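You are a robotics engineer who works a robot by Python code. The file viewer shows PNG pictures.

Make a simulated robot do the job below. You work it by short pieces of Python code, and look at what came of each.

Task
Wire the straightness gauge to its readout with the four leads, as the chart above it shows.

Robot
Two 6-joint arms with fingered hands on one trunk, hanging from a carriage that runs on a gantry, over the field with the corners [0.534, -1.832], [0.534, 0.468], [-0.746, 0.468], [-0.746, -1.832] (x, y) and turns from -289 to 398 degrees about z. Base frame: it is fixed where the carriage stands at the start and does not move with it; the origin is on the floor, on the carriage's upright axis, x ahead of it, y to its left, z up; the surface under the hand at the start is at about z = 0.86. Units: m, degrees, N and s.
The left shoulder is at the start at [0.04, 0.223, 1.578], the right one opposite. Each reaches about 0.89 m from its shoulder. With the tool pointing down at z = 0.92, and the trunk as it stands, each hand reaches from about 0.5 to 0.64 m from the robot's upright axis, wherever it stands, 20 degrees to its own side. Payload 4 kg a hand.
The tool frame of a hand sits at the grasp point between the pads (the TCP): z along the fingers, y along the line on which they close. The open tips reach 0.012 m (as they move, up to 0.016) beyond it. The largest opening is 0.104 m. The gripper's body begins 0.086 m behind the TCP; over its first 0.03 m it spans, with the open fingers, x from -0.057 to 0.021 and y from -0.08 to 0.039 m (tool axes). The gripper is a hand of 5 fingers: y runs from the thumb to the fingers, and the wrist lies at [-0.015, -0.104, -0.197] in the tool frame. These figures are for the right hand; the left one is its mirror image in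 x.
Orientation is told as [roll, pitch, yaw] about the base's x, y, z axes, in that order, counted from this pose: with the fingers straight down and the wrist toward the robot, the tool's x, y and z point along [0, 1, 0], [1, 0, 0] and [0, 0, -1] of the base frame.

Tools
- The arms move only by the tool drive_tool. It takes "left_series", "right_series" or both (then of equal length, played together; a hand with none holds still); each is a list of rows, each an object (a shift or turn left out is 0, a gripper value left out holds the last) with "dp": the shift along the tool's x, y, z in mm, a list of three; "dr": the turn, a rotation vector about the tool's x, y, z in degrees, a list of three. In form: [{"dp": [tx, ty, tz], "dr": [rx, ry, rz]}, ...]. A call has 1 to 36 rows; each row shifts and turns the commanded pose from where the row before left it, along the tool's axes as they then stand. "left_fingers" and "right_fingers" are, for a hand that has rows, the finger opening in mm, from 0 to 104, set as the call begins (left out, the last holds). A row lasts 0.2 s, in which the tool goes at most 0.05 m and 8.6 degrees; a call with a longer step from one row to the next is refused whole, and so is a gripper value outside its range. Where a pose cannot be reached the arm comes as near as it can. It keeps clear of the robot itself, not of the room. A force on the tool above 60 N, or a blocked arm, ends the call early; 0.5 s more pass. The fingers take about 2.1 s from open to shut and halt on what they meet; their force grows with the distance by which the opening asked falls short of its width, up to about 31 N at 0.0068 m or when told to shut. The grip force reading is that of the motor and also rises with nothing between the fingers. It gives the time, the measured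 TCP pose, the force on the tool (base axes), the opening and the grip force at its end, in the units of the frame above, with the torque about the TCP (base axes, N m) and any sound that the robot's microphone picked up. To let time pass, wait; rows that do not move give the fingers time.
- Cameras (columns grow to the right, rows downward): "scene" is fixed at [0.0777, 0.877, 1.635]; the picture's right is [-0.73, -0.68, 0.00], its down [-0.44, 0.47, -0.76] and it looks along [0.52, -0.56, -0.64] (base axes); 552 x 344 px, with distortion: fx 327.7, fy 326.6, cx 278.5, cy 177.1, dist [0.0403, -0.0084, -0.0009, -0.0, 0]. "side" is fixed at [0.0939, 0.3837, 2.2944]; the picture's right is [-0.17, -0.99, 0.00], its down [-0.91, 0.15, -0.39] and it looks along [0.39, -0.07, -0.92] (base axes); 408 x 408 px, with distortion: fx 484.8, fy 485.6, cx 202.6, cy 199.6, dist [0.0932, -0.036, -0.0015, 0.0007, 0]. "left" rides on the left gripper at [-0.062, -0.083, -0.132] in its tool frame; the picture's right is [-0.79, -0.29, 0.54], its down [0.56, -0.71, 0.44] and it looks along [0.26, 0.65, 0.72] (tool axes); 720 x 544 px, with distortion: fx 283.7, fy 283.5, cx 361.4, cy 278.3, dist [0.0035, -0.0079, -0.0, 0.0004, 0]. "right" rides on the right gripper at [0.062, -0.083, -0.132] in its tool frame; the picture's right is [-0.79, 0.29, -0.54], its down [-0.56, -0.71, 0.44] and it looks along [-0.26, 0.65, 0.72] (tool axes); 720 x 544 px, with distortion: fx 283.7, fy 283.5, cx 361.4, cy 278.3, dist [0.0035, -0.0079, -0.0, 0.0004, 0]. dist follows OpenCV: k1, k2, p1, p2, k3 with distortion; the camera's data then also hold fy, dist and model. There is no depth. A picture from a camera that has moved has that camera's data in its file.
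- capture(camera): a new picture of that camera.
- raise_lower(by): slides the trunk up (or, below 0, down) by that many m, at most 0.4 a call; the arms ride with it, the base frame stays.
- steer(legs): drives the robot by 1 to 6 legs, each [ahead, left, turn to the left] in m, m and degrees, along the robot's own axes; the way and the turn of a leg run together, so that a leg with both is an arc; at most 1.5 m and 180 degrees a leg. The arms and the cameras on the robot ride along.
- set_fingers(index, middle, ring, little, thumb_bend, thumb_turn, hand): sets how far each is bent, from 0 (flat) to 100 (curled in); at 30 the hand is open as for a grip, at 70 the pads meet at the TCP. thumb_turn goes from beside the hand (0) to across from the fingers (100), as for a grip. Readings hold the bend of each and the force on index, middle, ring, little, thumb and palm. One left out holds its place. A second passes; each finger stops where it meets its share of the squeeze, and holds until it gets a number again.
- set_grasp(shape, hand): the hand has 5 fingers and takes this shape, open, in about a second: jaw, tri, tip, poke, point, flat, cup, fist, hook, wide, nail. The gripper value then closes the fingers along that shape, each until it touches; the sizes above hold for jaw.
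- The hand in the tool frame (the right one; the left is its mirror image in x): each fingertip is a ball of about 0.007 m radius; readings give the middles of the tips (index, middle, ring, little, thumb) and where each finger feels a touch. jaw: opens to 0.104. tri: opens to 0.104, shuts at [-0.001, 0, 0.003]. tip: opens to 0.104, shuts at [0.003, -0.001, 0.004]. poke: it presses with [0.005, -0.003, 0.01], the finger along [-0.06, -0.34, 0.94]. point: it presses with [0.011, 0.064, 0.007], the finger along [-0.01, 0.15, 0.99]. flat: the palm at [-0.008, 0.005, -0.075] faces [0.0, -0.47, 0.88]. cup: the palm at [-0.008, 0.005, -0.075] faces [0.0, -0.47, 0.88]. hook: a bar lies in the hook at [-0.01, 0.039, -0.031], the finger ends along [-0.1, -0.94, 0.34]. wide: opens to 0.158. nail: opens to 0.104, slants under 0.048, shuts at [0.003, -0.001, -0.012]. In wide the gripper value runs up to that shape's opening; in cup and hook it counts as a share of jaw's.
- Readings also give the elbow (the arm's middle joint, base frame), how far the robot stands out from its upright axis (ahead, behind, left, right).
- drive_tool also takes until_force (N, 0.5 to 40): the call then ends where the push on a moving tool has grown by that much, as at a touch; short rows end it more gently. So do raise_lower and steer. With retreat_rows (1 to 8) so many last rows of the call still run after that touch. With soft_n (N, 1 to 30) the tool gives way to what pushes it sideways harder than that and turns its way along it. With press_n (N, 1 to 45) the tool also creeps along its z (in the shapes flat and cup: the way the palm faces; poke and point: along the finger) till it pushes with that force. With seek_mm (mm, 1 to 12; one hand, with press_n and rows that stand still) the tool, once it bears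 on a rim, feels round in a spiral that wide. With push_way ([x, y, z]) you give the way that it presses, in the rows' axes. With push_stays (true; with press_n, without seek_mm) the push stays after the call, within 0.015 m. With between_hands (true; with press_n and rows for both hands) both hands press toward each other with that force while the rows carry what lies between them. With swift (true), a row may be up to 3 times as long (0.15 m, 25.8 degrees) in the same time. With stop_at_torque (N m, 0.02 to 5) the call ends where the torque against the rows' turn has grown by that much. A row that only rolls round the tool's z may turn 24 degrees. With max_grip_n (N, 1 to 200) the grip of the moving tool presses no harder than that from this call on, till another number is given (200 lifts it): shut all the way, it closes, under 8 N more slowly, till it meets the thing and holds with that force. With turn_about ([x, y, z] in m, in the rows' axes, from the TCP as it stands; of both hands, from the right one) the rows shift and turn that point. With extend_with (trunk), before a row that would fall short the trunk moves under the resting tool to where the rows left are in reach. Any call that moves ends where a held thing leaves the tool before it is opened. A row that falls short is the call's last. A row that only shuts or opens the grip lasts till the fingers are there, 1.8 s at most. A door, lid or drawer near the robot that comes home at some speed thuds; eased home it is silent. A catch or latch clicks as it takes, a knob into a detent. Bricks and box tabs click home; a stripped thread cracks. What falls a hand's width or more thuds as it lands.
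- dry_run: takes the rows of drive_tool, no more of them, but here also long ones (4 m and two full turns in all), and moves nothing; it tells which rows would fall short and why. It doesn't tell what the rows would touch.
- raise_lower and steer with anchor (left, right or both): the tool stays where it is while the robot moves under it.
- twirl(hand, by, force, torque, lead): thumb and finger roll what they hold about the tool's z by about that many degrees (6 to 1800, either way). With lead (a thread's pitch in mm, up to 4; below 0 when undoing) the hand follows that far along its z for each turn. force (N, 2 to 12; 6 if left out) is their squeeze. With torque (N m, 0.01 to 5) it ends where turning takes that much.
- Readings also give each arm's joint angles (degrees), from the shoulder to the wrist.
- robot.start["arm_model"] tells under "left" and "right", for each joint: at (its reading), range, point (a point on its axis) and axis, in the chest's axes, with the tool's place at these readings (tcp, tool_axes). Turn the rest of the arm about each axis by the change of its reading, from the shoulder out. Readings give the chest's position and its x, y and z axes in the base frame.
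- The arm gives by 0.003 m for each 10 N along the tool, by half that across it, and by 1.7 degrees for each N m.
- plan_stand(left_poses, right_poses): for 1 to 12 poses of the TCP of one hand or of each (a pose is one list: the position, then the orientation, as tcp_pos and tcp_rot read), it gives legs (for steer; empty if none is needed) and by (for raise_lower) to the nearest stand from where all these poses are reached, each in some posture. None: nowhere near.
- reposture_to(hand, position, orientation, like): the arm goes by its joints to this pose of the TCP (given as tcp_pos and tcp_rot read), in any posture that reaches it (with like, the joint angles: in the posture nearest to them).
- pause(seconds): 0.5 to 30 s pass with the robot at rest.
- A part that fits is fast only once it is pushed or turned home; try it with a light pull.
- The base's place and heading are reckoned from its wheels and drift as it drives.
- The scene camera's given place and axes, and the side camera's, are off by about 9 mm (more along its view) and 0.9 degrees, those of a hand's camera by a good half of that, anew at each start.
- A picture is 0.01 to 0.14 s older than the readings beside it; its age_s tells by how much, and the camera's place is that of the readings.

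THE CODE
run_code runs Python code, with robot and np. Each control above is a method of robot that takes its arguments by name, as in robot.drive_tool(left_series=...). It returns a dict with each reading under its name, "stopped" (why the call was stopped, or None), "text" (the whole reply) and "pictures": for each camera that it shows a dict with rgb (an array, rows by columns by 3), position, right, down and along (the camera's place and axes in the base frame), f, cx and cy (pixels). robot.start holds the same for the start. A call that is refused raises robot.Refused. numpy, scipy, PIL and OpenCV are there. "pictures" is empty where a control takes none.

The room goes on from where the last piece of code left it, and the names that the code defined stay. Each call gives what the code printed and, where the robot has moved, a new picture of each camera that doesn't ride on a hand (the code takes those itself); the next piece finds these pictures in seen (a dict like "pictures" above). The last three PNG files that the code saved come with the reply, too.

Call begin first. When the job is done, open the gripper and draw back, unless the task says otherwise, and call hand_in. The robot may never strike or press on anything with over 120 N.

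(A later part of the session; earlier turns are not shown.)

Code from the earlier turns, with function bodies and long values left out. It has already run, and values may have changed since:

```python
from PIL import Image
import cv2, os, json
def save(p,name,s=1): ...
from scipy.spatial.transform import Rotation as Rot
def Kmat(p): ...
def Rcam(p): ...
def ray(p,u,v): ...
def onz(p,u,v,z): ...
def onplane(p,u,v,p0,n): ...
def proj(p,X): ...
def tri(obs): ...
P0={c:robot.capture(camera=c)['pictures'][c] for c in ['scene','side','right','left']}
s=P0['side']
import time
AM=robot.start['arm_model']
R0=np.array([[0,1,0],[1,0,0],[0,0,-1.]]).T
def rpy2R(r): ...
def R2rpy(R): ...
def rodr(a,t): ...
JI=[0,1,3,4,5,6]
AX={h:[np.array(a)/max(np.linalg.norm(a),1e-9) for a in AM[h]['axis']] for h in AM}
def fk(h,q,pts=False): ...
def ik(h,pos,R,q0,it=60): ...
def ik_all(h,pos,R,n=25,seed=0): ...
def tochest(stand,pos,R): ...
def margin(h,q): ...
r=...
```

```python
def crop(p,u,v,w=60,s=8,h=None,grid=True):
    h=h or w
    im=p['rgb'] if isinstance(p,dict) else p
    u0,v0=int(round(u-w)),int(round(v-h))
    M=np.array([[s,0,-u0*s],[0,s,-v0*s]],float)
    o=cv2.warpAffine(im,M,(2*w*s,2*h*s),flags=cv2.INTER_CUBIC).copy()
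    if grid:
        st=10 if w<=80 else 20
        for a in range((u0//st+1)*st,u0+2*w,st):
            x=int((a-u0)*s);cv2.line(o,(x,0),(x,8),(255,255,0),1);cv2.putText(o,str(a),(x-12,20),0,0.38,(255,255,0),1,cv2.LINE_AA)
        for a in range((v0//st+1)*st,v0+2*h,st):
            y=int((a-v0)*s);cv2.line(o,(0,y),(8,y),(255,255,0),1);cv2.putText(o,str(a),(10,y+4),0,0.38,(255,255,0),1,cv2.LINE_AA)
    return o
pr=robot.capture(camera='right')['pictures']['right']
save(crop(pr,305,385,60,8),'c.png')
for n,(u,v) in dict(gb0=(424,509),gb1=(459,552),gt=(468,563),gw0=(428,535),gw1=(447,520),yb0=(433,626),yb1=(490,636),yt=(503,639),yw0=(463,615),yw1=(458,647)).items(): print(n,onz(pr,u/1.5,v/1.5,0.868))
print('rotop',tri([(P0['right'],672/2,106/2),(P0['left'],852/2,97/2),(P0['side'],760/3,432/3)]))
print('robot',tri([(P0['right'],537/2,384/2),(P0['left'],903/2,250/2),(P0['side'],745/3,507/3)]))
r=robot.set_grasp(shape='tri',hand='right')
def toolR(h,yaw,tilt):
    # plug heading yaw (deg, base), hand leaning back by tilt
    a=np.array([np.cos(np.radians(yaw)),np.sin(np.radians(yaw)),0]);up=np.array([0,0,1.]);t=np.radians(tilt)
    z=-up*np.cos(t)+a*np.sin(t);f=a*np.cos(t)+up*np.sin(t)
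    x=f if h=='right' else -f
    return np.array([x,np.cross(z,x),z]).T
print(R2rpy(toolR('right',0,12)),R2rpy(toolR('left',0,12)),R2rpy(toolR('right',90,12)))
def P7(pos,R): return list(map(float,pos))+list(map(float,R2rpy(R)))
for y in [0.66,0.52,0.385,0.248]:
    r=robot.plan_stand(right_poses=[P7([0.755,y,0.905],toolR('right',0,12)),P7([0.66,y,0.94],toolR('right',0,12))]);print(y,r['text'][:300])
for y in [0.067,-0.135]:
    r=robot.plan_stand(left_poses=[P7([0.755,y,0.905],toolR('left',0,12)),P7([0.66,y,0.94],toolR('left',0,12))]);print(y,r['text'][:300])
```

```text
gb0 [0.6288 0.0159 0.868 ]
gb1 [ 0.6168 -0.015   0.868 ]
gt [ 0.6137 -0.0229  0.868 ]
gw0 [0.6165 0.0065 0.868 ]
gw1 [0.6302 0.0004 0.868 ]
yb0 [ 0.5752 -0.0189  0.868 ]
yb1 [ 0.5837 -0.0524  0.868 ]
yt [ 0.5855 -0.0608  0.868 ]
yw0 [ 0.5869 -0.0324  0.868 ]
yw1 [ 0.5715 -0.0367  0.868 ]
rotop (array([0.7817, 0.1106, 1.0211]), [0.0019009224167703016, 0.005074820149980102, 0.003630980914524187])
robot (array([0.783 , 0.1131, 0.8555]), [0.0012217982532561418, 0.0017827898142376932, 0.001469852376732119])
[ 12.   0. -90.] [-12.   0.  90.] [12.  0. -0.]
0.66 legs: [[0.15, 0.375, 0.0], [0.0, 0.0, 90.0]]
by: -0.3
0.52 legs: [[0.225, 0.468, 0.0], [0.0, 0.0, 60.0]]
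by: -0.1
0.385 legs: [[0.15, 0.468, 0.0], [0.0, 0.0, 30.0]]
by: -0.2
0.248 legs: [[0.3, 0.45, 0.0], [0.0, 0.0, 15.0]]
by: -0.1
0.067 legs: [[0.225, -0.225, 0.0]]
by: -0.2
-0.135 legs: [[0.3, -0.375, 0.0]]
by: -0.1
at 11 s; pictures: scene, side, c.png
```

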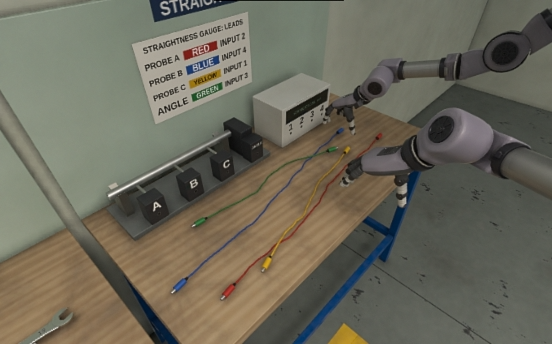

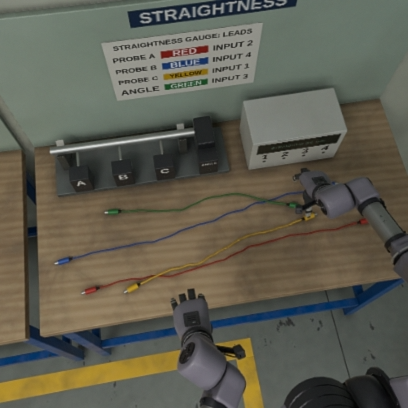

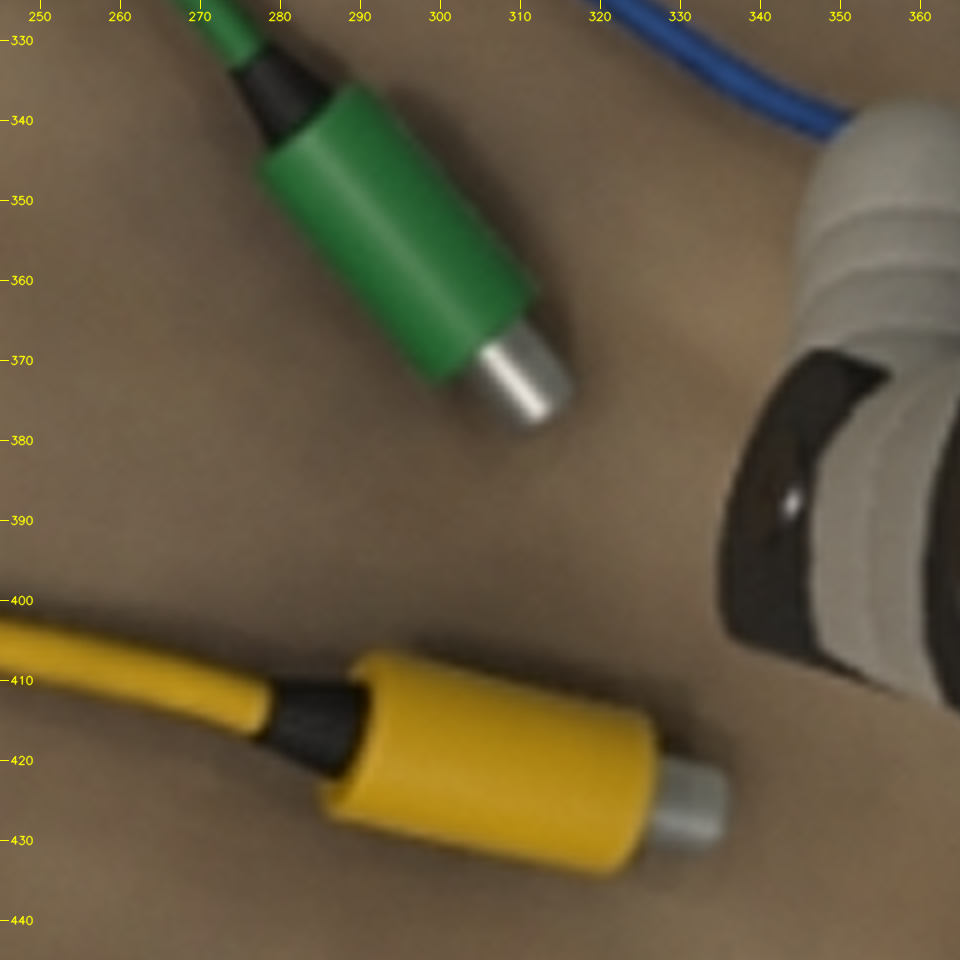

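```python
def hR(h,yaw,tilt=12,roll=0):
    a=np.array([np.cos(np.radians(yaw)),np.sin(np.radians(yaw)),0])
    return rodr(a,np.radians(roll if h=='right' else -roll))@toolR(h,yaw,tilt)
from scipy.spatial.transform import Slerp
def interp(poses,step=0.06,ang=20):
    out=[poses[0]]
    for (p0,Ra),(p1,Rb) in zip(poses[:-1],poses[1:]):
        rv=Rot.from_matrix(Ra.T@Rb).as_rotvec()
        n=max(1,int(np.ceil(max(np.linalg.norm(np.array(p1)-p0)/step,np.degrees(np.linalg.norm(rv))/ang))))
        for k in range(1,n+1): out.append((np.array(p0)+(np.array(p1)-p0)*k/n,Ra@Rot.from_rotvec(rv*k/n).as_matrix()))
    return out
def score_path(h,stand,poses,q0):
    q=np.array(q0,float);m=1e9;qs=[]
    for p,R in poses:
        q,ok=ik(h,*tochest(stand,p,R),q,it=30)
        if not ok: return -1,qs
        m=min(m,margin(h,q),abs(q[5])*1.5,(q[3]-10));qs.append(q.copy())
    return m,qs
QN={'right':[[20,20,0,70,0,-50,0],[20,20,0,70,-60,-50,60],[20,20,0,70,60,-50,-60]],'left':[[20,20,0,70,0,-50,0],[20,20,0,70,60,-50,-60],[20,20,0,70,-60,-50,60]]}
def search(h,poses,xs,ys,hs,zs,top=6):
    res=[];path=interp(poses,0.15,35)
    for x in xs:
      for y in ys:
        for hd in hs:
          for z in zs:
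            st=(x,y,hd,z)
            for q0 in QN[h][:1]:
                m,qs=score_path(h,st,path,q0)
                if m>0: res.append((m,st,qs))
    res.sort(key=lambda t:-t[0]);return res[:top]
t0=time.time()
s=P0['side']
for n,(a,b) in dict(g=((360,634),(315,638)),b=((212,776),(165,792)),r=((295,864),(246,881)),y=((418,852),(373,878))).items():
    A=onz(s,a[0]/3,a[1]/3,.865);B=onz(s,b[0]/3,b[1]/3,.865);print(n,(A+B)/2,np.degrees(np.arctan2(*(B-A)[1::-1])))
jobs={'A':((0.464,0.658),100,0.66),'B':((0.567,0.732),100,0.523),'C':((0.45,0.534),110,0.385),'G':((0.70,0.573),86,0.248)}
for n,(xy,hd,ys) in jobs.items():
    poses=[(np.array([*xy,0.87]),hR('right',hd,12,0)),(np.array([*xy,0.96]),hR('right',hd,12,0)),(np.array([0.66,ys,0.95]),hR('right',0,12,25)),(np.array([0.76,ys,0.905]),hR('right',0,12,25))]
    for m,st,qs in search('right',poses,[0.1,0.2,0.3],[0.35,0.46],[0,20,40,60,80],[1.38,1.48,1.58],4): print(n,round(m),st,qs[0].round(),qs[-1].round())
print(time.time()-t0)
```

```text
g [0.7023 0.5703 0.865 ] 85.94645341338537
b [0.5673 0.7318 0.865 ] 100.45607059368741
r [0.4638 0.6577 0.865 ] 100.00966100992474
y [0.4502 0.5363 0.865 ] 111.33250725597905
B 15 (0.1, 0.46, 60, 1.58) [  6.  -3.   0.  44. -58. -28. 100.] [ 10.  21.   0.  51.   6. -66. 149.]
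B 11 (0.1, 0.46, 60, 1.48) [ -2.  -7.   0.  77. -38. -47.  71.] [  0.  28.   0.  80.  13. -87. 153.]
B 9 (0.1, 0.35, 60, 1.48) [ 16. -11.   0.  53. -47. -44.  82.] [ 18.  17.   0.  63.   1. -86. 150.]
B 5 (0.2, 0.46, 60, 1.58) [ -2. -12.   0.  51. -70. -32. 107.] [ -5.  14.   0.  73.  -0. -74. 157.]
C 8 (0.1, 0.35, 60, 1.58) [-17.  -8.   0.  66. -62. -23.  92.] [  6.  23.   0.  55.   9. -66. 149.]
C 8 (0.1, 0.46, 60, 1.58) [-30.  -1.   0.  73. -67. -17. 104.] [ -9.  32.   0.  63.  20. -61. 149.]
C 5 (0.1, 0.46, 40, 1.58) [-20. -12.   0.  72. -36. -15.  48.] [ 19.  15.   0.  41.  -2. -60. 132.]
C 3 (0.2, 0.46, 60, 1.58) [-36.  -9.   0.  73. -96. -18. 127.] [-24.  26.   0.  82.  12. -66. 160.]
G 19 (0.1, 0.46, 40, 1.48) [  8.  -1.   0.  66. -28. -43.  63.] [ -4.  36.   0.  78.  21. -76. 133.]
G 13 (0.2, 0.46, 40, 1.58) [  3.  -6.   0.  48. -58. -26.  95.] [-13.  25.   0.  74.  10. -63. 137.]
G 12 (0.1, 0.35, 40, 1.48) [ 23.  -9.   0.  43. -44. -39.  78.] [  7.  22.   0.  75.   6. -83. 133.]
G 11 (0.1, 0.46, 40, 1.58) [ 21.   2.   0.  21. -66. -17. 108.] [  8.  27.   0.  47.  13. -57. 125.]
2.740976095199585
at 11 s; pictures: none, as the robot has not moved
```

```python
t0=time.time()
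for roll in [25,40]:
  for n,(xy,hd,ys) in jobs.items():
    poses=[(np.array([*xy,0.87]),hR('right',hd,12,0)),(np.array([*xy,0.96]),hR('right',hd,12,0)),(np.array([0.66,ys,0.95]),hR('right',0,12,roll)),(np.array([0.76,ys,0.905]),hR('right',0,12,roll))]
    for m,st,qs in search('right',poses,[-0.05,0.05,0.15,0.25],[0.25,0.35,0.46],[30,45,60,75,90],[1.33,1.43,1.53],3): print(roll,n,round(m),st,qs[0].round(),qs[-1].round())
print('insert only')
for n,(xy,hd,ys) in jobs.items():
    poses=[(np.array([0.66,ys,0.95]),hR('right',0,12,25)),(np.array([0.76,ys,0.905]),hR('right',0,12,25))]
    for m,st,qs in search('right',poses,[0.05,0.15,0.25,0.35],[0.25,0.35,0.46],[0,15,30,45,60,75,90],[1.33,1.43,1.53],3): print(n,round(m),st,qs[0].round(),qs[-1].round())
print('left')
jobsL={'g':((0.622,0.0),-110,-0.067),'y':((0.58,-0.035),-76,0.067),'b':((0.66,-0.12),-85,-0.135),'r':((0.54,-0.2),-88,0.0)}
for n,(xy,hd,ys) in jobsL.items():
    poses=[(np.array([*xy,0.87]),hR('left',hd,12,0)),(np.array([*xy,0.96]),hR('left',hd,12,0)),(np.array([0.66,ys,0.95]),hR('left',0,12,25)),(np.array([0.76,ys,0.905]),hR('left',0,12,25))]
    for m,st,qs in search('left',poses,[0.05,0.15,0.25,0.35],[-0.5,-0.4,-0.3,-0.2,-0.1],[-45,-30,-15,0,15,30],[1.38,1.48,1.58],4): print(n,round(m),st,qs[0].round(),qs[-1].round())
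print(time.time()-t0)
```

```text
25 A 7 (0.05, 0.35, 75, 1.43) [-11.  -4.   0.  95. -37. -61.  79.] [ 30.  28.   0.  47.   9. -86. 154.]
25 A 6 (0.05, 0.46, 60, 1.43) [-18. -12.   0. 101. -36. -52.  62.] [ 29.  19.   0.  54.   1. -88. 146.]
25 A 6 (-0.05, 0.46, 75, 1.43) [-26.  20.   0. 103. -19. -57.  89.] [ 33.  39.   0.  29.  18. -73. 141.]
25 B 18 (-0.05, 0.46, 60, 1.43) [ 10.   9.   0.  72. -16. -51.  61.] [ 30.  34.   0.  41.  14. -77. 134.]
25 B 15 (0.05, 0.46, 60, 1.53) [  6.  -1.   0.  58. -38. -36.  79.] [ 13.  26.   0.  53.  11. -72. 145.]
25 B 11 (0.05, 0.25, 60, 1.43) [ 40.  -9.   0.  22. -50. -41.  91.] [ 46.  13.   0.  27.  -7. -77. 148.]
25 C 20 (-0.05, 0.46, 45, 1.43) [-15.   4.   0. 103.  -4. -50.  33.] [ 39.  28.   0.  31.   7. -71. 121.]
25 C 16 (-0.05, 0.35, 60, 1.43) [-14.   6.   0. 100. -14. -52.  53.] [ 24.  37.   0.  46.  18. -78. 134.]
25 C 13 (0.05, 0.35, 60, 1.53) [-18.  -6.   0.  81. -38. -32.  67.] [  9.  29.   0.  57.  14. -72. 145.]
25 G 26 (-0.05, 0.46, 45, 1.43) [ 26.  13.   0.  48. -11. -42.  57.] [ 28.  40.   0.  36.  21. -68. 113.]
25 G 23 (0.05, 0.46, 45, 1.53) [ 16.   6.   0.  43. -30. -30.  76.] [  5.  35.   0.  53.  22. -62. 126.]
25 G 18 (0.05, 0.35, 45, 1.43) [ 23.  -2.   0.  54. -30. -48.  68.] [  7.  33.   0.  78.  17. -87. 135.]
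40 A 12 (0.05, 0.46, 60, 1.53) [-14.  -7.   0.  77. -46. -37.  82.] [ 29.  19.   0.  35.  13. -58. 143.]
40 A 10 (-0.05, 0.46, 60, 1.33) [ -9.   5.   0. 114. -18. -73.  56.] [ 38.  32.   0.  52.  20. -85. 139.]
40 A 6 (0.05, 0.25, 75, 1.43) [  5.  -7.   0.  78. -40. -61.  81.] [ 45.  24.   0.  24.  10. -65. 152.]
40 B 14 (-0.05, 0.35, 60, 1.43) [ 29.   2.   0.  45. -27. -44.  68.] [ 44.  29.   0.  24.  18. -63. 131.]
40 B 13 (0.05, 0.35, 60, 1.53) [ 28.  -4.   0.  23. -57. -30. 101.] [ 23.  22.   0.  43.  16. -61. 143.]
40 B 12 (-0.05, 0.35, 60, 1.33) [ 27.   2.   0.  69. -21. -64.  58.] [ 33.  35.   0.  58.  24. -87. 140.]
40 C 24 (-0.05, 0.46, 45, 1.43) [-15.   4.   0. 103.  -4. -50.  33.] [ 32.  34.   0.  39.  28. -69. 117.]
40 C 17 (-0.05, 0.25, 60, 1.43) [  0.  -2.   0.  87. -21. -52.  51.] [ 33.  33.   0.  39.  24. -69. 133.]
40 C 13 (0.05, 0.46, 45, 1.53) [-22.  -7.   0.  87. -20. -28.  39.] [ 12.  29.   0.  55.  27. -61. 127.]
40 G 24 (0.05, 0.46, 45, 1.53) [ 16.   6.   0.  43. -30. -30.  76.] [  2.  41.   0.  52.  45. -54. 117.]
40 G 20 (-0.05, 0.46, 45, 1.43) [ 26.  13.   0.  48. -11. -42.  57.] [ 29.  45.   0.  30.  42. -63. 102.]
40 G 19 (-0.05, 0.46, 30, 1.33) [ 39.  -2.   0.  50. -17. -53.  45.] [ 47.  31.   0.  37.  22. -79. 103.]
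insert only
A 16 (0.15, 0.46, 60, 1.53) [  6.   0.   0.  82. -14. -94. 156.] [ 19.   9.   0.  55.  -6. -79. 154.]
A 10 (0.25, 0.46, 60, 1.53) [ -3. -13.   0.  90. -28. -94. 156.] [  7.   0.   0.  72. -14. -86. 158.]
A 10 (0.15, 0.46, 45, 1.53) [ 17. -13.   0.  66. -28. -87. 148.] [ 37.  -4.   0.  25. -20. -66. 152.]
B 20 (0.15, 0.46, 45, 1.53) [ -0.  -3.   0.  89. -18. -91. 141.] [ 14.   6.   0.  62. -10. -78. 142.]
B 16 (0.15, 0.35, 60, 1.53) [  2.   2.   0.  87. -12. -95. 156.] [ 14.  11.   0.  61.  -4. -81. 154.]
B 15 (0.05, 0.46, 60, 1.53) [ -6.  24.   0.  88.  10. -89. 157.] [ 13.  26.   0.  53.  11. -72. 145.]
C 30 (0.05, 0.46, 45, 1.53) [ -5.  23.   0.  88.   8. -85. 142.] [ 17.  23.   0.  49.   7. -68. 131.]
C 26 (0.15, 0.46, 45, 1.53) [-18.  16.   0. 103.  -1. -88. 146.] [ -2.  20.   0.  77.   5. -77. 141.]
C 25 (0.25, 0.46, 45, 1.53) [-29.   2.   0. 112. -14. -86. 144.] [-16.  13.   0.  93.  -3. -80. 145.]
G 32 (0.25, 0.46, 30, 1.53) [-30.  15.   0. 112.  -3. -81. 134.] [-13.  18.   0.  89.   2. -75. 130.]
G 32 (0.15, 0.46, 30, 1.53) [-15.  21.   0.  99.   4. -83. 131.] [  5.  20.   0.  69.   5. -72. 124.]
G 29 (0.05, 0.35, 45, 1.53) [ -8.  27.   0.  90.  11. -84. 143.] [ 15.  26.   0.  51.  10. -68. 131.]
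left
g 35 (0.35, -0.5, 0, 1.58) [ -4.  37.   0.  45.  99. -48. -81.] [  2.  15.   0.  65.   3. -58.  95.]
g 34 (0.15, -0.5, -15, 1.48) [ -5.  49.   0.  54. 101. -45. -58.] [ 18.  29.   0.  54.  15. -67.  98.]
g 31 (0.25, -0.4, -15, 1.58) [-17.  36.   0.  64.  95. -31. -60.] [  3.  16.   0.  63.   2. -60. 110.]
g 31 (0.25, -0.5, 0, 1.48) [ -5.  42.   0.  69.  84. -50. -51.] [ 16.  16.   0.  68.   4. -73.  93.]
y 31 (0.05, -0.2, -30, 1.48) [-18.  15.   0.  90. -12. -41.  64.] [ 22.  28.   0.  49.  11. -69. 113.]
y 31 (0.35, -0.5, 15, 1.48) [-23.  29.   0.  96.  42. -36.  -2.] [ 24.  17.   0.  56.   8. -67.  74.]
y 29 (0.35, -0.4, 15, 1.58) [-18.  10.   0.  81.  34. -28. -16.] [ 22.   6.   0.  41.  -5. -51.  82.]
y 29 (0.15, -0.2, -30, 1.58) [-22.   8.   0.  70. -44. -19.  92.] [  7.  23.   0.  53.   8. -58. 120.]
b 31 (0.15, -0.5, -15, 1.48) [-13.  33.   0.  81.  35. -31.  18.] [ 17.  23.   0.  62.   8. -72. 104.]
b 31 (0.35, -0.5, 0, 1.58) [-18.  19.   0.  77.  46. -24. -15.] [  0.   8.   0.  70.  -5. -61.  99.]
b 31 (0.05, -0.4, -30, 1.48) [-13.  34.   0.  76.  22. -29.  41.] [ 22.  28.   0.  50.  11. -69. 113.]
b 29 (0.25, -0.5, 0, 1.58) [ -1.  17.   0.  63.  45. -28. -19.] [ 21.   6.   0.  42.  -8. -53.  98.]
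r 30 (0.05, -0.3, -30, 1.48) [-19.   7.   0.  95. -10. -40.  46.] [ 21.  31.   0.  47.  15. -67. 110.]
r 25 (0.15, -0.5, -15, 1.48) [-32.  24.   0. 100.  14. -29.  31.] [ 25.  34.   0.  40.  20. -60.  89.]
r 23 (0.35, -0.5, 15, 1.58) [-25.   6.   0.  88.  40. -33. -33.] [ 27.   9.   0.  33.  -2. -47.  79.]
r 23 (0.15, -0.4, -15, 1.48) [-27.   6.   0. 103.   2. -38.  24.] [ 17.  26.   0.  59.  12. -70. 101.]
34.743818521499634
at 11 s; pictures: none, as the robot has not moved
```

```python
LAST={}
def upd(r):
    LAST.update({k:v for k,v in r.items() if k!='pictures'});return r
def cur(h): return np.array(LAST[h+'_tcp_pos']),rpy2R(LAST[h+'_tcp_rot'])
def brief(h,r=None):
    r=r or LAST
    print(h,'pos',r[h+'_tcp_pos'],'rot',r[h+'_tcp_rot'],'F',r.get(h+'_ft_force'),'T',r.get(h+'_wrist_torque'),'open',r[h+'_opening'],'grip',r[h+'_grasp_force'],'q',r[h+'_joint angles'],'stopped:',r['stopped'])
def rows_for(start,poses,step=0.02,ang=6):
    path=interp([start]+list(poses),step,ang);rows=[]
    for (p0,Ra),(p1,Rb) in zip(path[:-1],path[1:]):
        rows.append({'dp':(Ra.T@(np.array(p1)-p0)*1000).tolist(),'dr':np.degrees(Rot.from_matrix(Ra.T@Rb).as_rotvec()).tolist()})
    return rows
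def stand_now():
    x,y,hd=LAST['robot x, y, heading'];return (x,y,hd,LAST['chest position'][2])
def check(h,poses):
    m,qs=score_path(h,stand_now(),interp([cur(h)]+list(poses),0.04,10),LAST[h+'_joint angles'])
    return m,(qs[-1].round() if qs else None)
def move(h,poses,step=0.02,ang=6,fingers=None,quiet=False,**kw):
    if isinstance(poses,tuple): poses=[poses]
    rows=rows_for(cur(h),poses,step,ang)
    for i in range(0,len(rows),36):
        a={h+'_series':rows[i:i+36]};a.update(kw)
        if fingers is not None: a[h+'_fingers']=fingers
        r=upd(robot.drive_tool(**a))
        if r['stopped']: print('STOPPED',r['stopped']);break
    p,R=cur(h);e=p-poses[-1][0];er=np.degrees(Rot.from_matrix(R@poses[-1][1].T).magnitude())
    if not quiet or r['stopped'] or np.linalg.norm(e)>0.003 or er>1.5: brief(h);print('   err mm',(e*1000).round(1),'deg',round(er,2))
    return r
def snap(c):
    r=robot.capture(camera=c);p=r['pictures'][c]
    if c in('left','right'):
        if c+'_tcp_pos' in r: upd(r)
        p['tcp']=cur(c)
    return p
r=upd(robot.pause(seconds=0.5))
print(list(robot.capture(camera='right').keys()))
move('right',(np.array([0.50,-0.10,1.10]),rpy2R([0,0,0])))
tp=np.array([0.42,-0.22,1.12])
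sols=ik_all('right',*tochest(stand_now(),tp,rpy2R([0,0,0])))
for q in sols: print(q.round())
```

```text
['stopped', 'text', 'taken', 'pictures']
right pos [0.5947, -0.0159, 0.9944] rot [0.0, -0.1, 0.0] F [0.2, 0.9, 0.7] T [-0.04, -0.03, -0.02] open 0.0988 grip 0.0 q [24.7, -13.8, 0.0, 53.5, 160.0, 42.6, -168.0] stopped: None
   err mm [  94.7   84.1 -105.6] deg 0.1
[ -8. -13.   0. 119. -10. -73.  -7.]
at 13 s; pictures: scene, side
```

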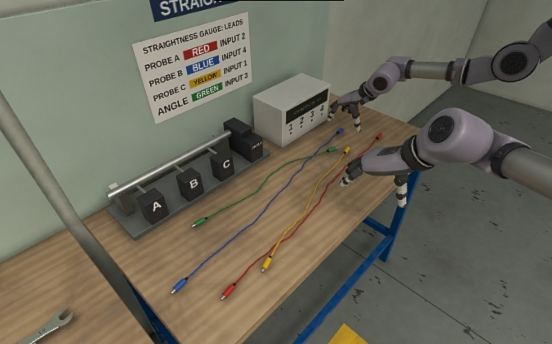

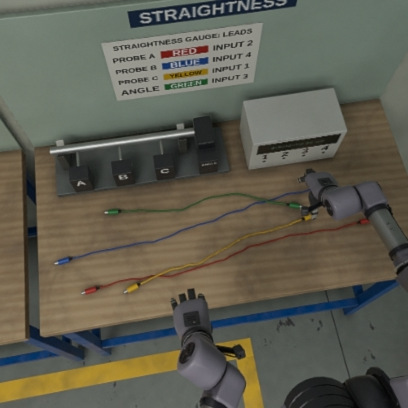

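```python
print(LAST['text'][:900])
print([k for k in LAST.keys()])
tp=np.array([0.50,-0.25,1.10])
sols=ik_all('right',*tochest(stand_now(),tp,rpy2R([0,0,0])))
for q in sols: print(q.round())
```

```text
clock: 12.6
left_tcp_pos: [0.2718, 0.3597, 1.1368]
left_tcp_rot: [-0.1, 0.1, -0.1]
left_ft_force: [-0.3, 0.0, 0.0]
left_wrist_torque: [-0.03, -0.01, 0.04]
left_opening: 0.1038
left_grasp_force: 0.0
left_shape: jaw
left_bend: [30.0, 30.0, 30.0, 30.0, 30.0, 98.0]
left_finger forces: [0.1, 0.0, 0.1, 0.0, 0.1, 0.1]
left_fingertips: [[-0.0112, 0.0578, 0.0031], [0.0102, 0.0586, 0.0047], [0.0306, 0.0585, 0.0001], [0.0552, 0.0553, -0.0183], [-0.0001, -0.0595, 0.0018]]
left_joint angles: [-51.8, 48.3, 0.0, 135.5, 1.3, -46.3, 47.4]
left_elbow: [-0.1216, 0.4808, 1.4123]
right_tcp_pos: [0.5947, -0.0159, 0.9944]
right_tcp_rot: [0.0, -0.1, 0.0]
right_ft_force: [0.2, 0.9, 0.7]
right_wrist_torque: [-0.04, -0.03, -0.02]
right_opening: 0.0988
right_grasp_force: 0.0
right_shape: tri
right_bend: [30.0, 30.0, 95.0, 96.0, 33.0, 98.0]
right_finger forces: [0.0, 0.0, 0.0, 0.0, 0.1, 0.0]
right_fingertips: [[0.01
['stopped', 'text', 'clock', 'left_tcp_pos', 'left_tcp_rot', 'left_ft_force', 'left_mean force', 'left_wrist_torque', 'left_opening', 'left_grasp_force', 'left_shape', 'left_bend', 'left_finger forces', 'left_fingertips', 'left_joint angles', 'left_elbow', 'right_tcp_pos', 'right_tcp_rot', 'right_ft_force', 'right_mean force', 'right_wrist_torque', 'right_opening', 'right_grasp_force', 'right_shape', 'right_bend', 'right_finger forces', 'right_fingertips', 'right_joint angles', 'right_elbow', 'trunk travel left (down, up)', 'robot x, y, heading', 'stands out', 'chest position', 'chest axes', 'right hand out of reach, approached as far as the arm can', "right joints allow a turn about the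 tool's z of"]
[  3.  -4.   0. 104.  -4. -70.  -1.]
at 13 s; pictures: none, as the robot has not moved
```

```python
print(LAST['text'][-700:])
try:
    r=upd(robot.reposture_to(hand='right',position=[0.50,-0.25,1.10],orientation=[0,0,0],like=[3,-4,0,104,-4,-70,-1]))
    brief('right')
except robot.Refused as e: print('refused',e)
```

```text
ngertips: [[0.0109, 0.0594, 0.0032], [-0.0102, 0.0592, 0.0033], [-0.0256, -0.0072, -0.0547], [-0.0425, -0.0099, -0.0612], [-0.0004, -0.0588, 0.0017]]
right_joint angles: [24.7, -13.8, 0.0, 53.5, 160.0, 42.6, -168.0]
right_elbow: [0.2073, -0.1402, 1.2881]
right hand out of reach, approached as far as the arm can: row 2 (row 2: the arm would meet the robot's body; short by 0.017 m and 0.0 degrees)
right joints allow a turn about the tool's z of: [0.0, 0.0]
trunk travel left (down, up): [-0.751, 0.049]
robot x, y, heading: [0.0011, -0.0012, 0.1]
stands out: [0.671, 0.199, 0.561, 0.29]
chest position: [0.0004, 0.0012, 1.5779]
chest axes: [[1.0, 0.0, 0.0001], [0.0, 1.0, 0.0], [-0.0001, 0.0, 1.0]]
right pos [0.4987, -0.2514, 1.1] rot [0.1, 0.2, -0.3] F [-1.0, -0.7, 0.3] T [0.05, -0.01, 0.02] open 0.0988 grip 0.0 q [3.6, -3.8, 0.0, 103.3, -3.3, -70.0, -0.7] stopped: None
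at 17 s; pictures: scene, side
```

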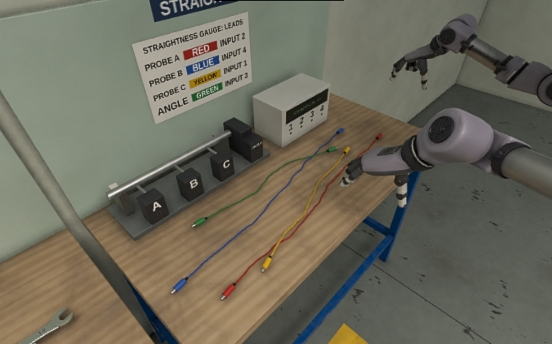

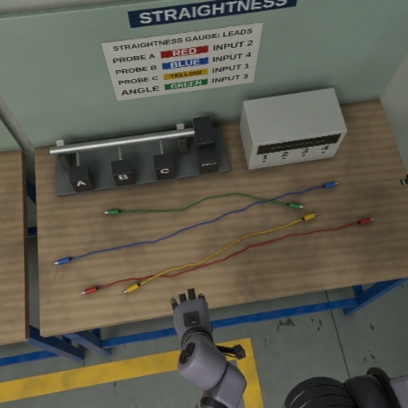

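```python
REF={c:seen[c] for c in seen}
def goto_stand(x,y,hd,**kw):
    x0,y0,h0=LAST['robot x, y, heading'];c,s_=np.cos(np.radians(h0)),np.sin(np.radians(h0))
    legs=[]
    a,l=c*(x-x0)+s_*(y-y0),-s_*(x-x0)+c*(y-y0)
    if np.hypot(a,l)>0.004: legs.append([float(a),float(l),0])
    if abs(hd-h0)>0.5: legs.append([0,0,float(hd-h0)])
    r=upd(robot.steer(legs=legs,**kw));print('stand',r['robot x, y, heading'],r['stopped']);return r
def extra(r=None):
    r=r or LAST
    std=('clock','left_','right_','trunk travel','robot x','stands out','chest ')
    print('\n'.join(l for l in r['text'].split('\n') if not l.startswith(std)))
r=goto_stand(0.0,0.455,50);extra(r);brief('right');brief('left')
save(snap('right'),'r.png',1.5);save(snap('left'),'l.png',1.5)
```

```text
stand [-0.0021, 0.4377, 50.6] None

right pos [0.5064, 0.6718, 1.1006] rot [0.1, 0.1, 50.8] F [0.1, 0.6, -0.1] T [0.0, 0.02, 0.03] open 0.0988 grip 0.0 q [3.7, -3.9, 0.0, 103.1, -3.4, -69.9, -0.8] stopped: None
left pos [-0.1104, 0.8789, 1.1389] rot [0.1, 0.0, 50.7] F [0.0, -0.3, -0.3] T [0.02, 0.0, 0.04] open 0.1038 grip 0.2 q [-51.6, 47.8, 0.0, 135.4, 1.5, -46.3, 46.8] stopped: None
at 22 s; pictures: scene, side, r.png, l.png
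```

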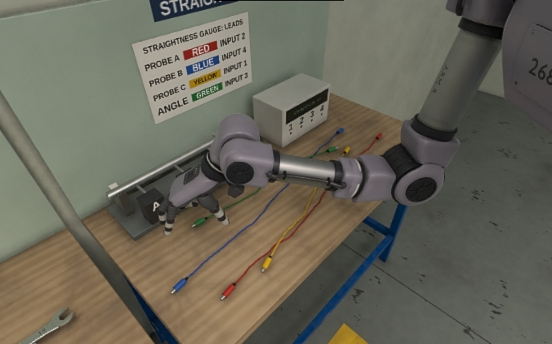

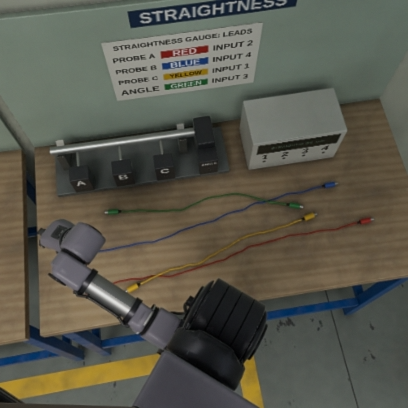

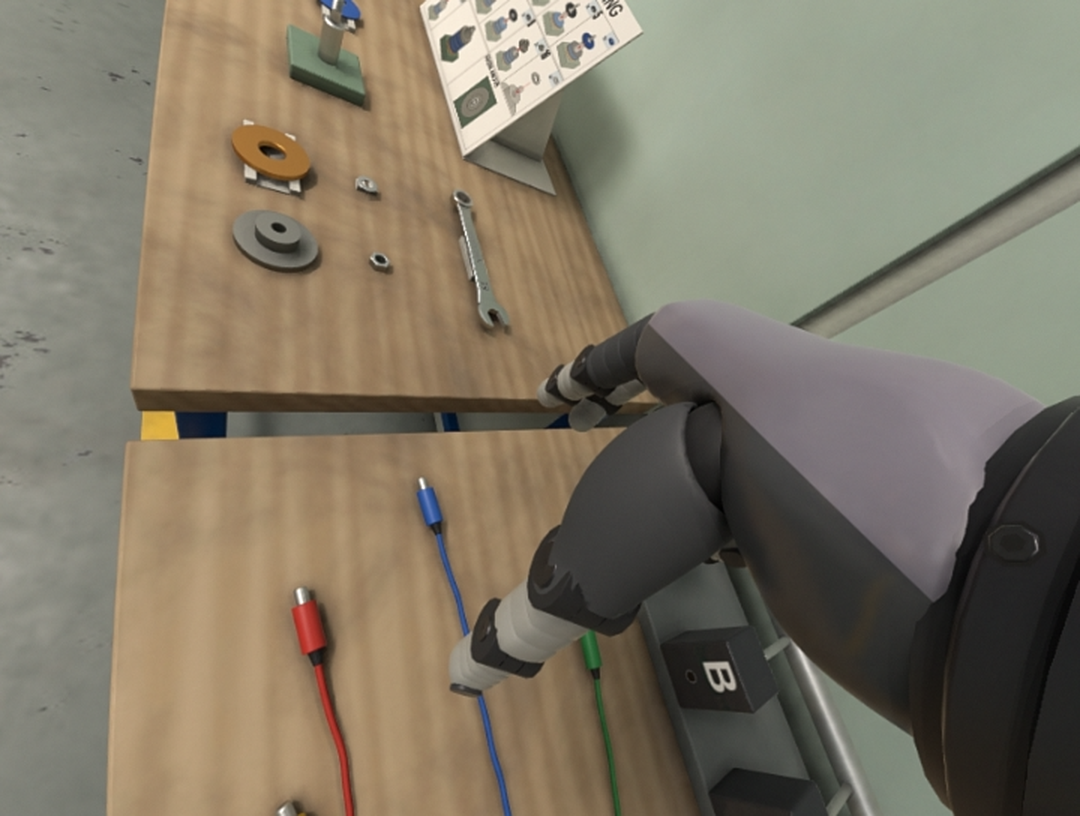

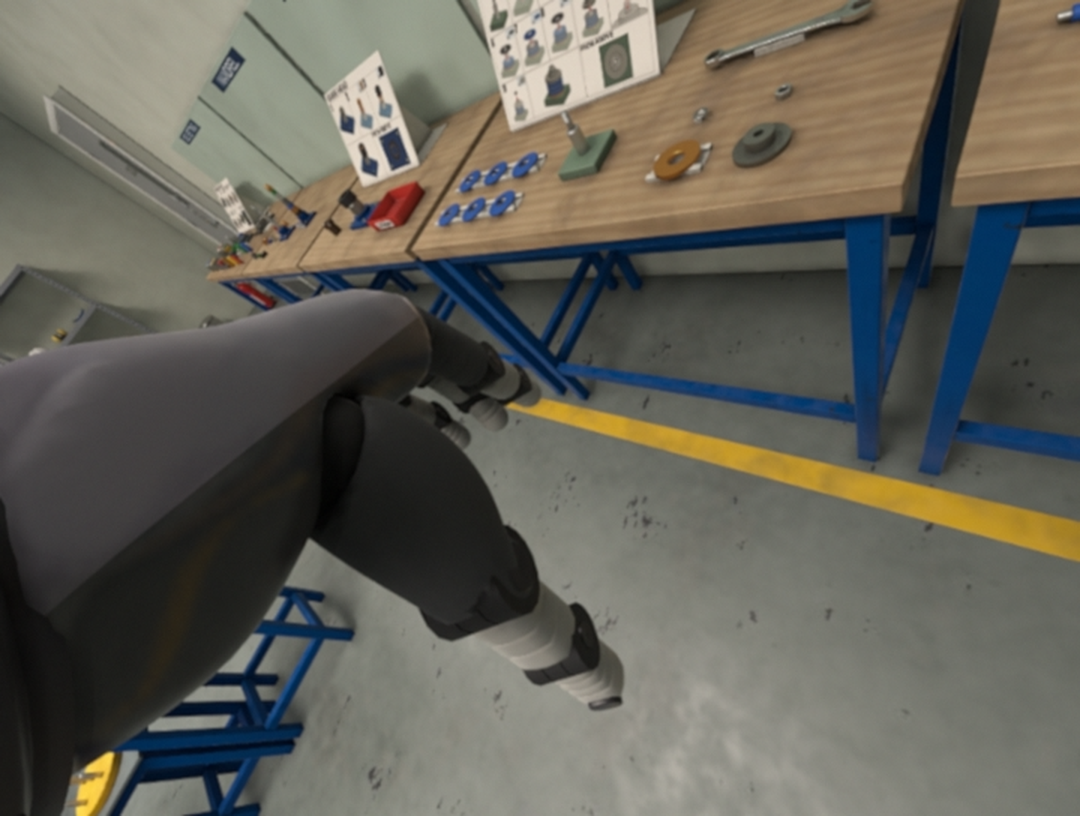

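```python
def margin(h,q):
    rg=np.array(AM[h]['range']);return min(np.minimum(q-rg[:,0],rg[:,1]-q)[JI].min(),(q[1]+13)*1.3)
t0=time.time()
paths={}
for n,(xy,hd,ys) in jobs.items():
    paths[n]=interp([(np.array([*xy,0.87]),hR('right',hd,12,0)),(np.array([*xy,0.96]),hR('right',hd,12,0)),(np.array([0.67,ys,0.93]),hR('right',0,12,25)),(np.array([0.76,ys,0.905]),hR('right',0,12,25))],0.15,35)
res=[]
for x in [-0.08,-0.04,0,0.04,0.08]:
  for hd in [45,50,55,60,65,70]:
    row={}
    for n in paths:
        row[n]=max((round(score_path('right',(x,0.46,hd,z),paths[n],QN['right'][0])[0]),z) for z in [1.36,1.41,1.46,1.51])
    res.append((min(v[0] for v in row.values()),x,hd,row))
res.sort(key=lambda t:-t[0])
for a in res[:10]: print(a)
print(time.time()-t0)
```

```text
(7, 0, 60, {'A': (9, 1.41), 'B': (20, 1.51), 'C': (12, 1.51), 'G': (7, 1.51)})
(1, 0, 55, {'A': (1, 1.41), 'B': (15, 1.46), 'C': (21, 1.51), 'G': (16, 1.51)})
(-1, -0.08, 45, {'A': (-1, 1.51), 'B': (-1, 1.51), 'C': (16, 1.36), 'G': (28, 1.36)})
(-1, -0.08, 50, {'A': (-1, 1.51), 'B': (-1, 1.51), 'C': (14, 1.41), 'G': (13, 1.41)})
(-1, -0.08, 55, {'A': (-1, 1.51), 'B': (12, 1.36), 'C': (19, 1.41), 'G': (-1, 1.51)})
(-1, -0.08, 60, {'A': (-1, 1.51), 'B': (14, 1.36), 'C': (12, 1.41), 'G': (-1, 1.51)})
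(-1, -0.08, 65, {'A': (-1, 1.51), 'B': (16, 1.41), 'C': (11, 1.46), 'G': (-1, 1.51)})
(-1, -0.08, 70, {'A': (-1, 1.51), 'B': (5, 1.41), 'C': (-1, 1.51), 'G': (-1, 1.51)})
(-1, -0.04, 45, {'A': (-1, 1.51), 'B': (5, 1.36), 'C': (20, 1.41), 'G': (28, 1.41)})
(-1, -0.04, 50, {'A': (-1, 1.51), 'B': (14, 1.41), 'C': (26, 1.46), 'G': (25, 1.46)})
4.345020055770874
at 22 s; pictures: none, as the robot has not moved
```

```python
goto_stand(0.0,0.46,53)
r=upd(robot.raise_lower(by=-0.09));brief('right');print(stand_now())
views=[([0.55,0.62,1.03],[0,0,20]),([0.58,0.58,1.0],[0,0,-10]),([0.60,0.62,1.0],[10,0,-45]),([0.62,0.60,1.0],hR('right',0,20,20)),([0.60,0.45,0.98],hR('right',0,30,10)),([0.60,0.30,0.98],hR('right',0,15,25)),([0.60,0.33,1.02],[0,0,-40]),([0.60,0.42,1.04],[10,-15,0]),([0.60,0.50,0.97],[-10,-10,5])]
views=[(np.array(p),rpy2R(o) if isinstance(o,list) else o) for p,o in views]
for i in range(len(views)): print(i,check('right',views[:i+1]))
```

```text
stand [0.001, 0.4671, 53.4] None
right pos [0.4995, 0.7143, 1.01] rot [0.0, 0.1, 53.1] F [-0.4, 0.1, 0.2] T [0.01, 0.0, 0.02] open 0.0988 grip 0.1 q [3.7, -3.8, 0.0, 103.3, -3.3, -70.0, -0.8] stopped: None
(0.001, 0.4672, 53.4, 1.4891)
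0 (np.float64(12.33466662748238), array([ -3.,   5.,   0., 109., -16., -76.,  35.]))
1 (np.float64(12.33466662748238), array([ -0.,   6.,   0.,  99., -27., -82.,  64.]))
2 (np.float64(12.33466662748238), array([ 12.,   1.,   0.,  83., -37., -91., 100.]))
3 (np.float64(12.33466662748238), array([  14.,    7.,    0.,   84.,  -17., -102.,  148.]))
4 (np.float64(12.33466662748238), array([ -8.,  15.,   0.,  97., -23., -99., 155.]))
5 (-1, array([-25.,  36.,   0., 109.,   7., -93., 166.]))
6 (-1, array([-25.,  36.,   0., 109.,   7., -93., 166.]))
7 (-1, array([-25.,  36.,   0., 109.,   7., -93., 166.]))
8 (-1, array([-25.,  36.,   0., 109.,   7., -93., 166.]))
at 25 s; pictures: scene, side
```

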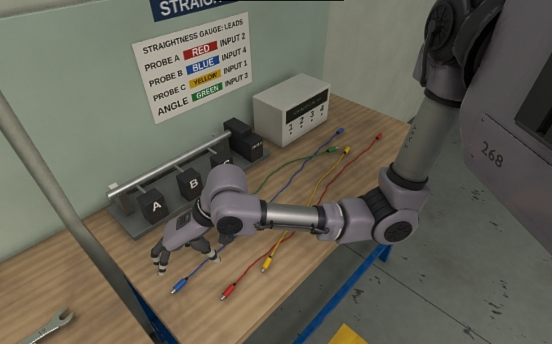

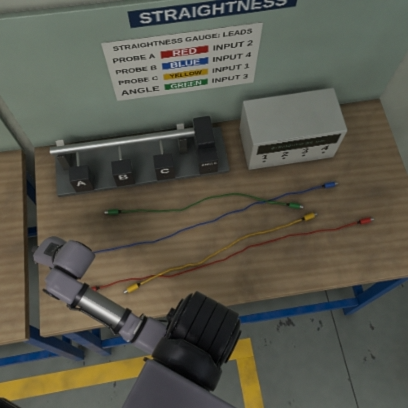

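```python
views[5]=(np.array([0.63,0.32,0.98]),hR('right',15,15,20))
for i in range(5,len(views)): print(i,check('right',views[:i+1]))
CAL=[]
if check('right',views)[0]>0:
  for i,v in enumerate(views):
    r=move('right',v,step=0.025,ang=6,fingers=20,quiet=True)
    upd(robot.pause(seconds=0.6))
    p=snap('right');CAL.append(p);print(i,p['tcp'][0],R2rpy(p['tcp'][1]))
  def sheet(ims,nc=3):
    ims=[i['rgb'] if isinstance(i,dict) else i for i in ims]
    while len(ims)%nc: ims.append(np.zeros_like(ims[0]))
    return np.vstack([np.hstack(ims[i:i+nc]) for i in range(0,len(ims),nc)])
  save(sheet(CAL),'s.png')
```

```text
5 (np.float64(4.75322433468105), array([-45.,  66.,   0., 108.,  31., -65., 167.]))
6 (np.float64(4.75322433468105), array([-39.,  55.,   0., 117.,  11., -88., 124.]))
7 (np.float64(4.75322433468105), array([-44.,  47.,   0., 116., -25., -55., 108.]))
8 (np.float64(4.75322433468105), array([-13.,  14.,   0.,  98., -32., -66.,  60.]))
0 [0.5497 0.62   1.0287] [ 0.2  0.  20.2]
1 [0.5791 0.5806 1.0003] [ -0.   -0.2 -10.3]
2 [0.6004 0.6197 1.0006] [  9.7   0.5 -44.9]
3 [0.6201 0.6001 0.9991] [ 20.6  19.7 -89.5]
4 [0.5976 0.4508 0.9793] [ 29.6  10.1 -90.3]
5 [0.6319 0.3181 0.9806] [ 15.1  19.9 -74.8]
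6 [0.5985 0.3309 1.0203] [  0.1   0.1 -40.1]
7 [0.6    0.4204 1.0392] [  9.9 -15.   -0.1]
8 [0.601  0.4999 0.9711] [ -9.7 -10.1   4.9]
at 47 s; pictures: scene, side
```

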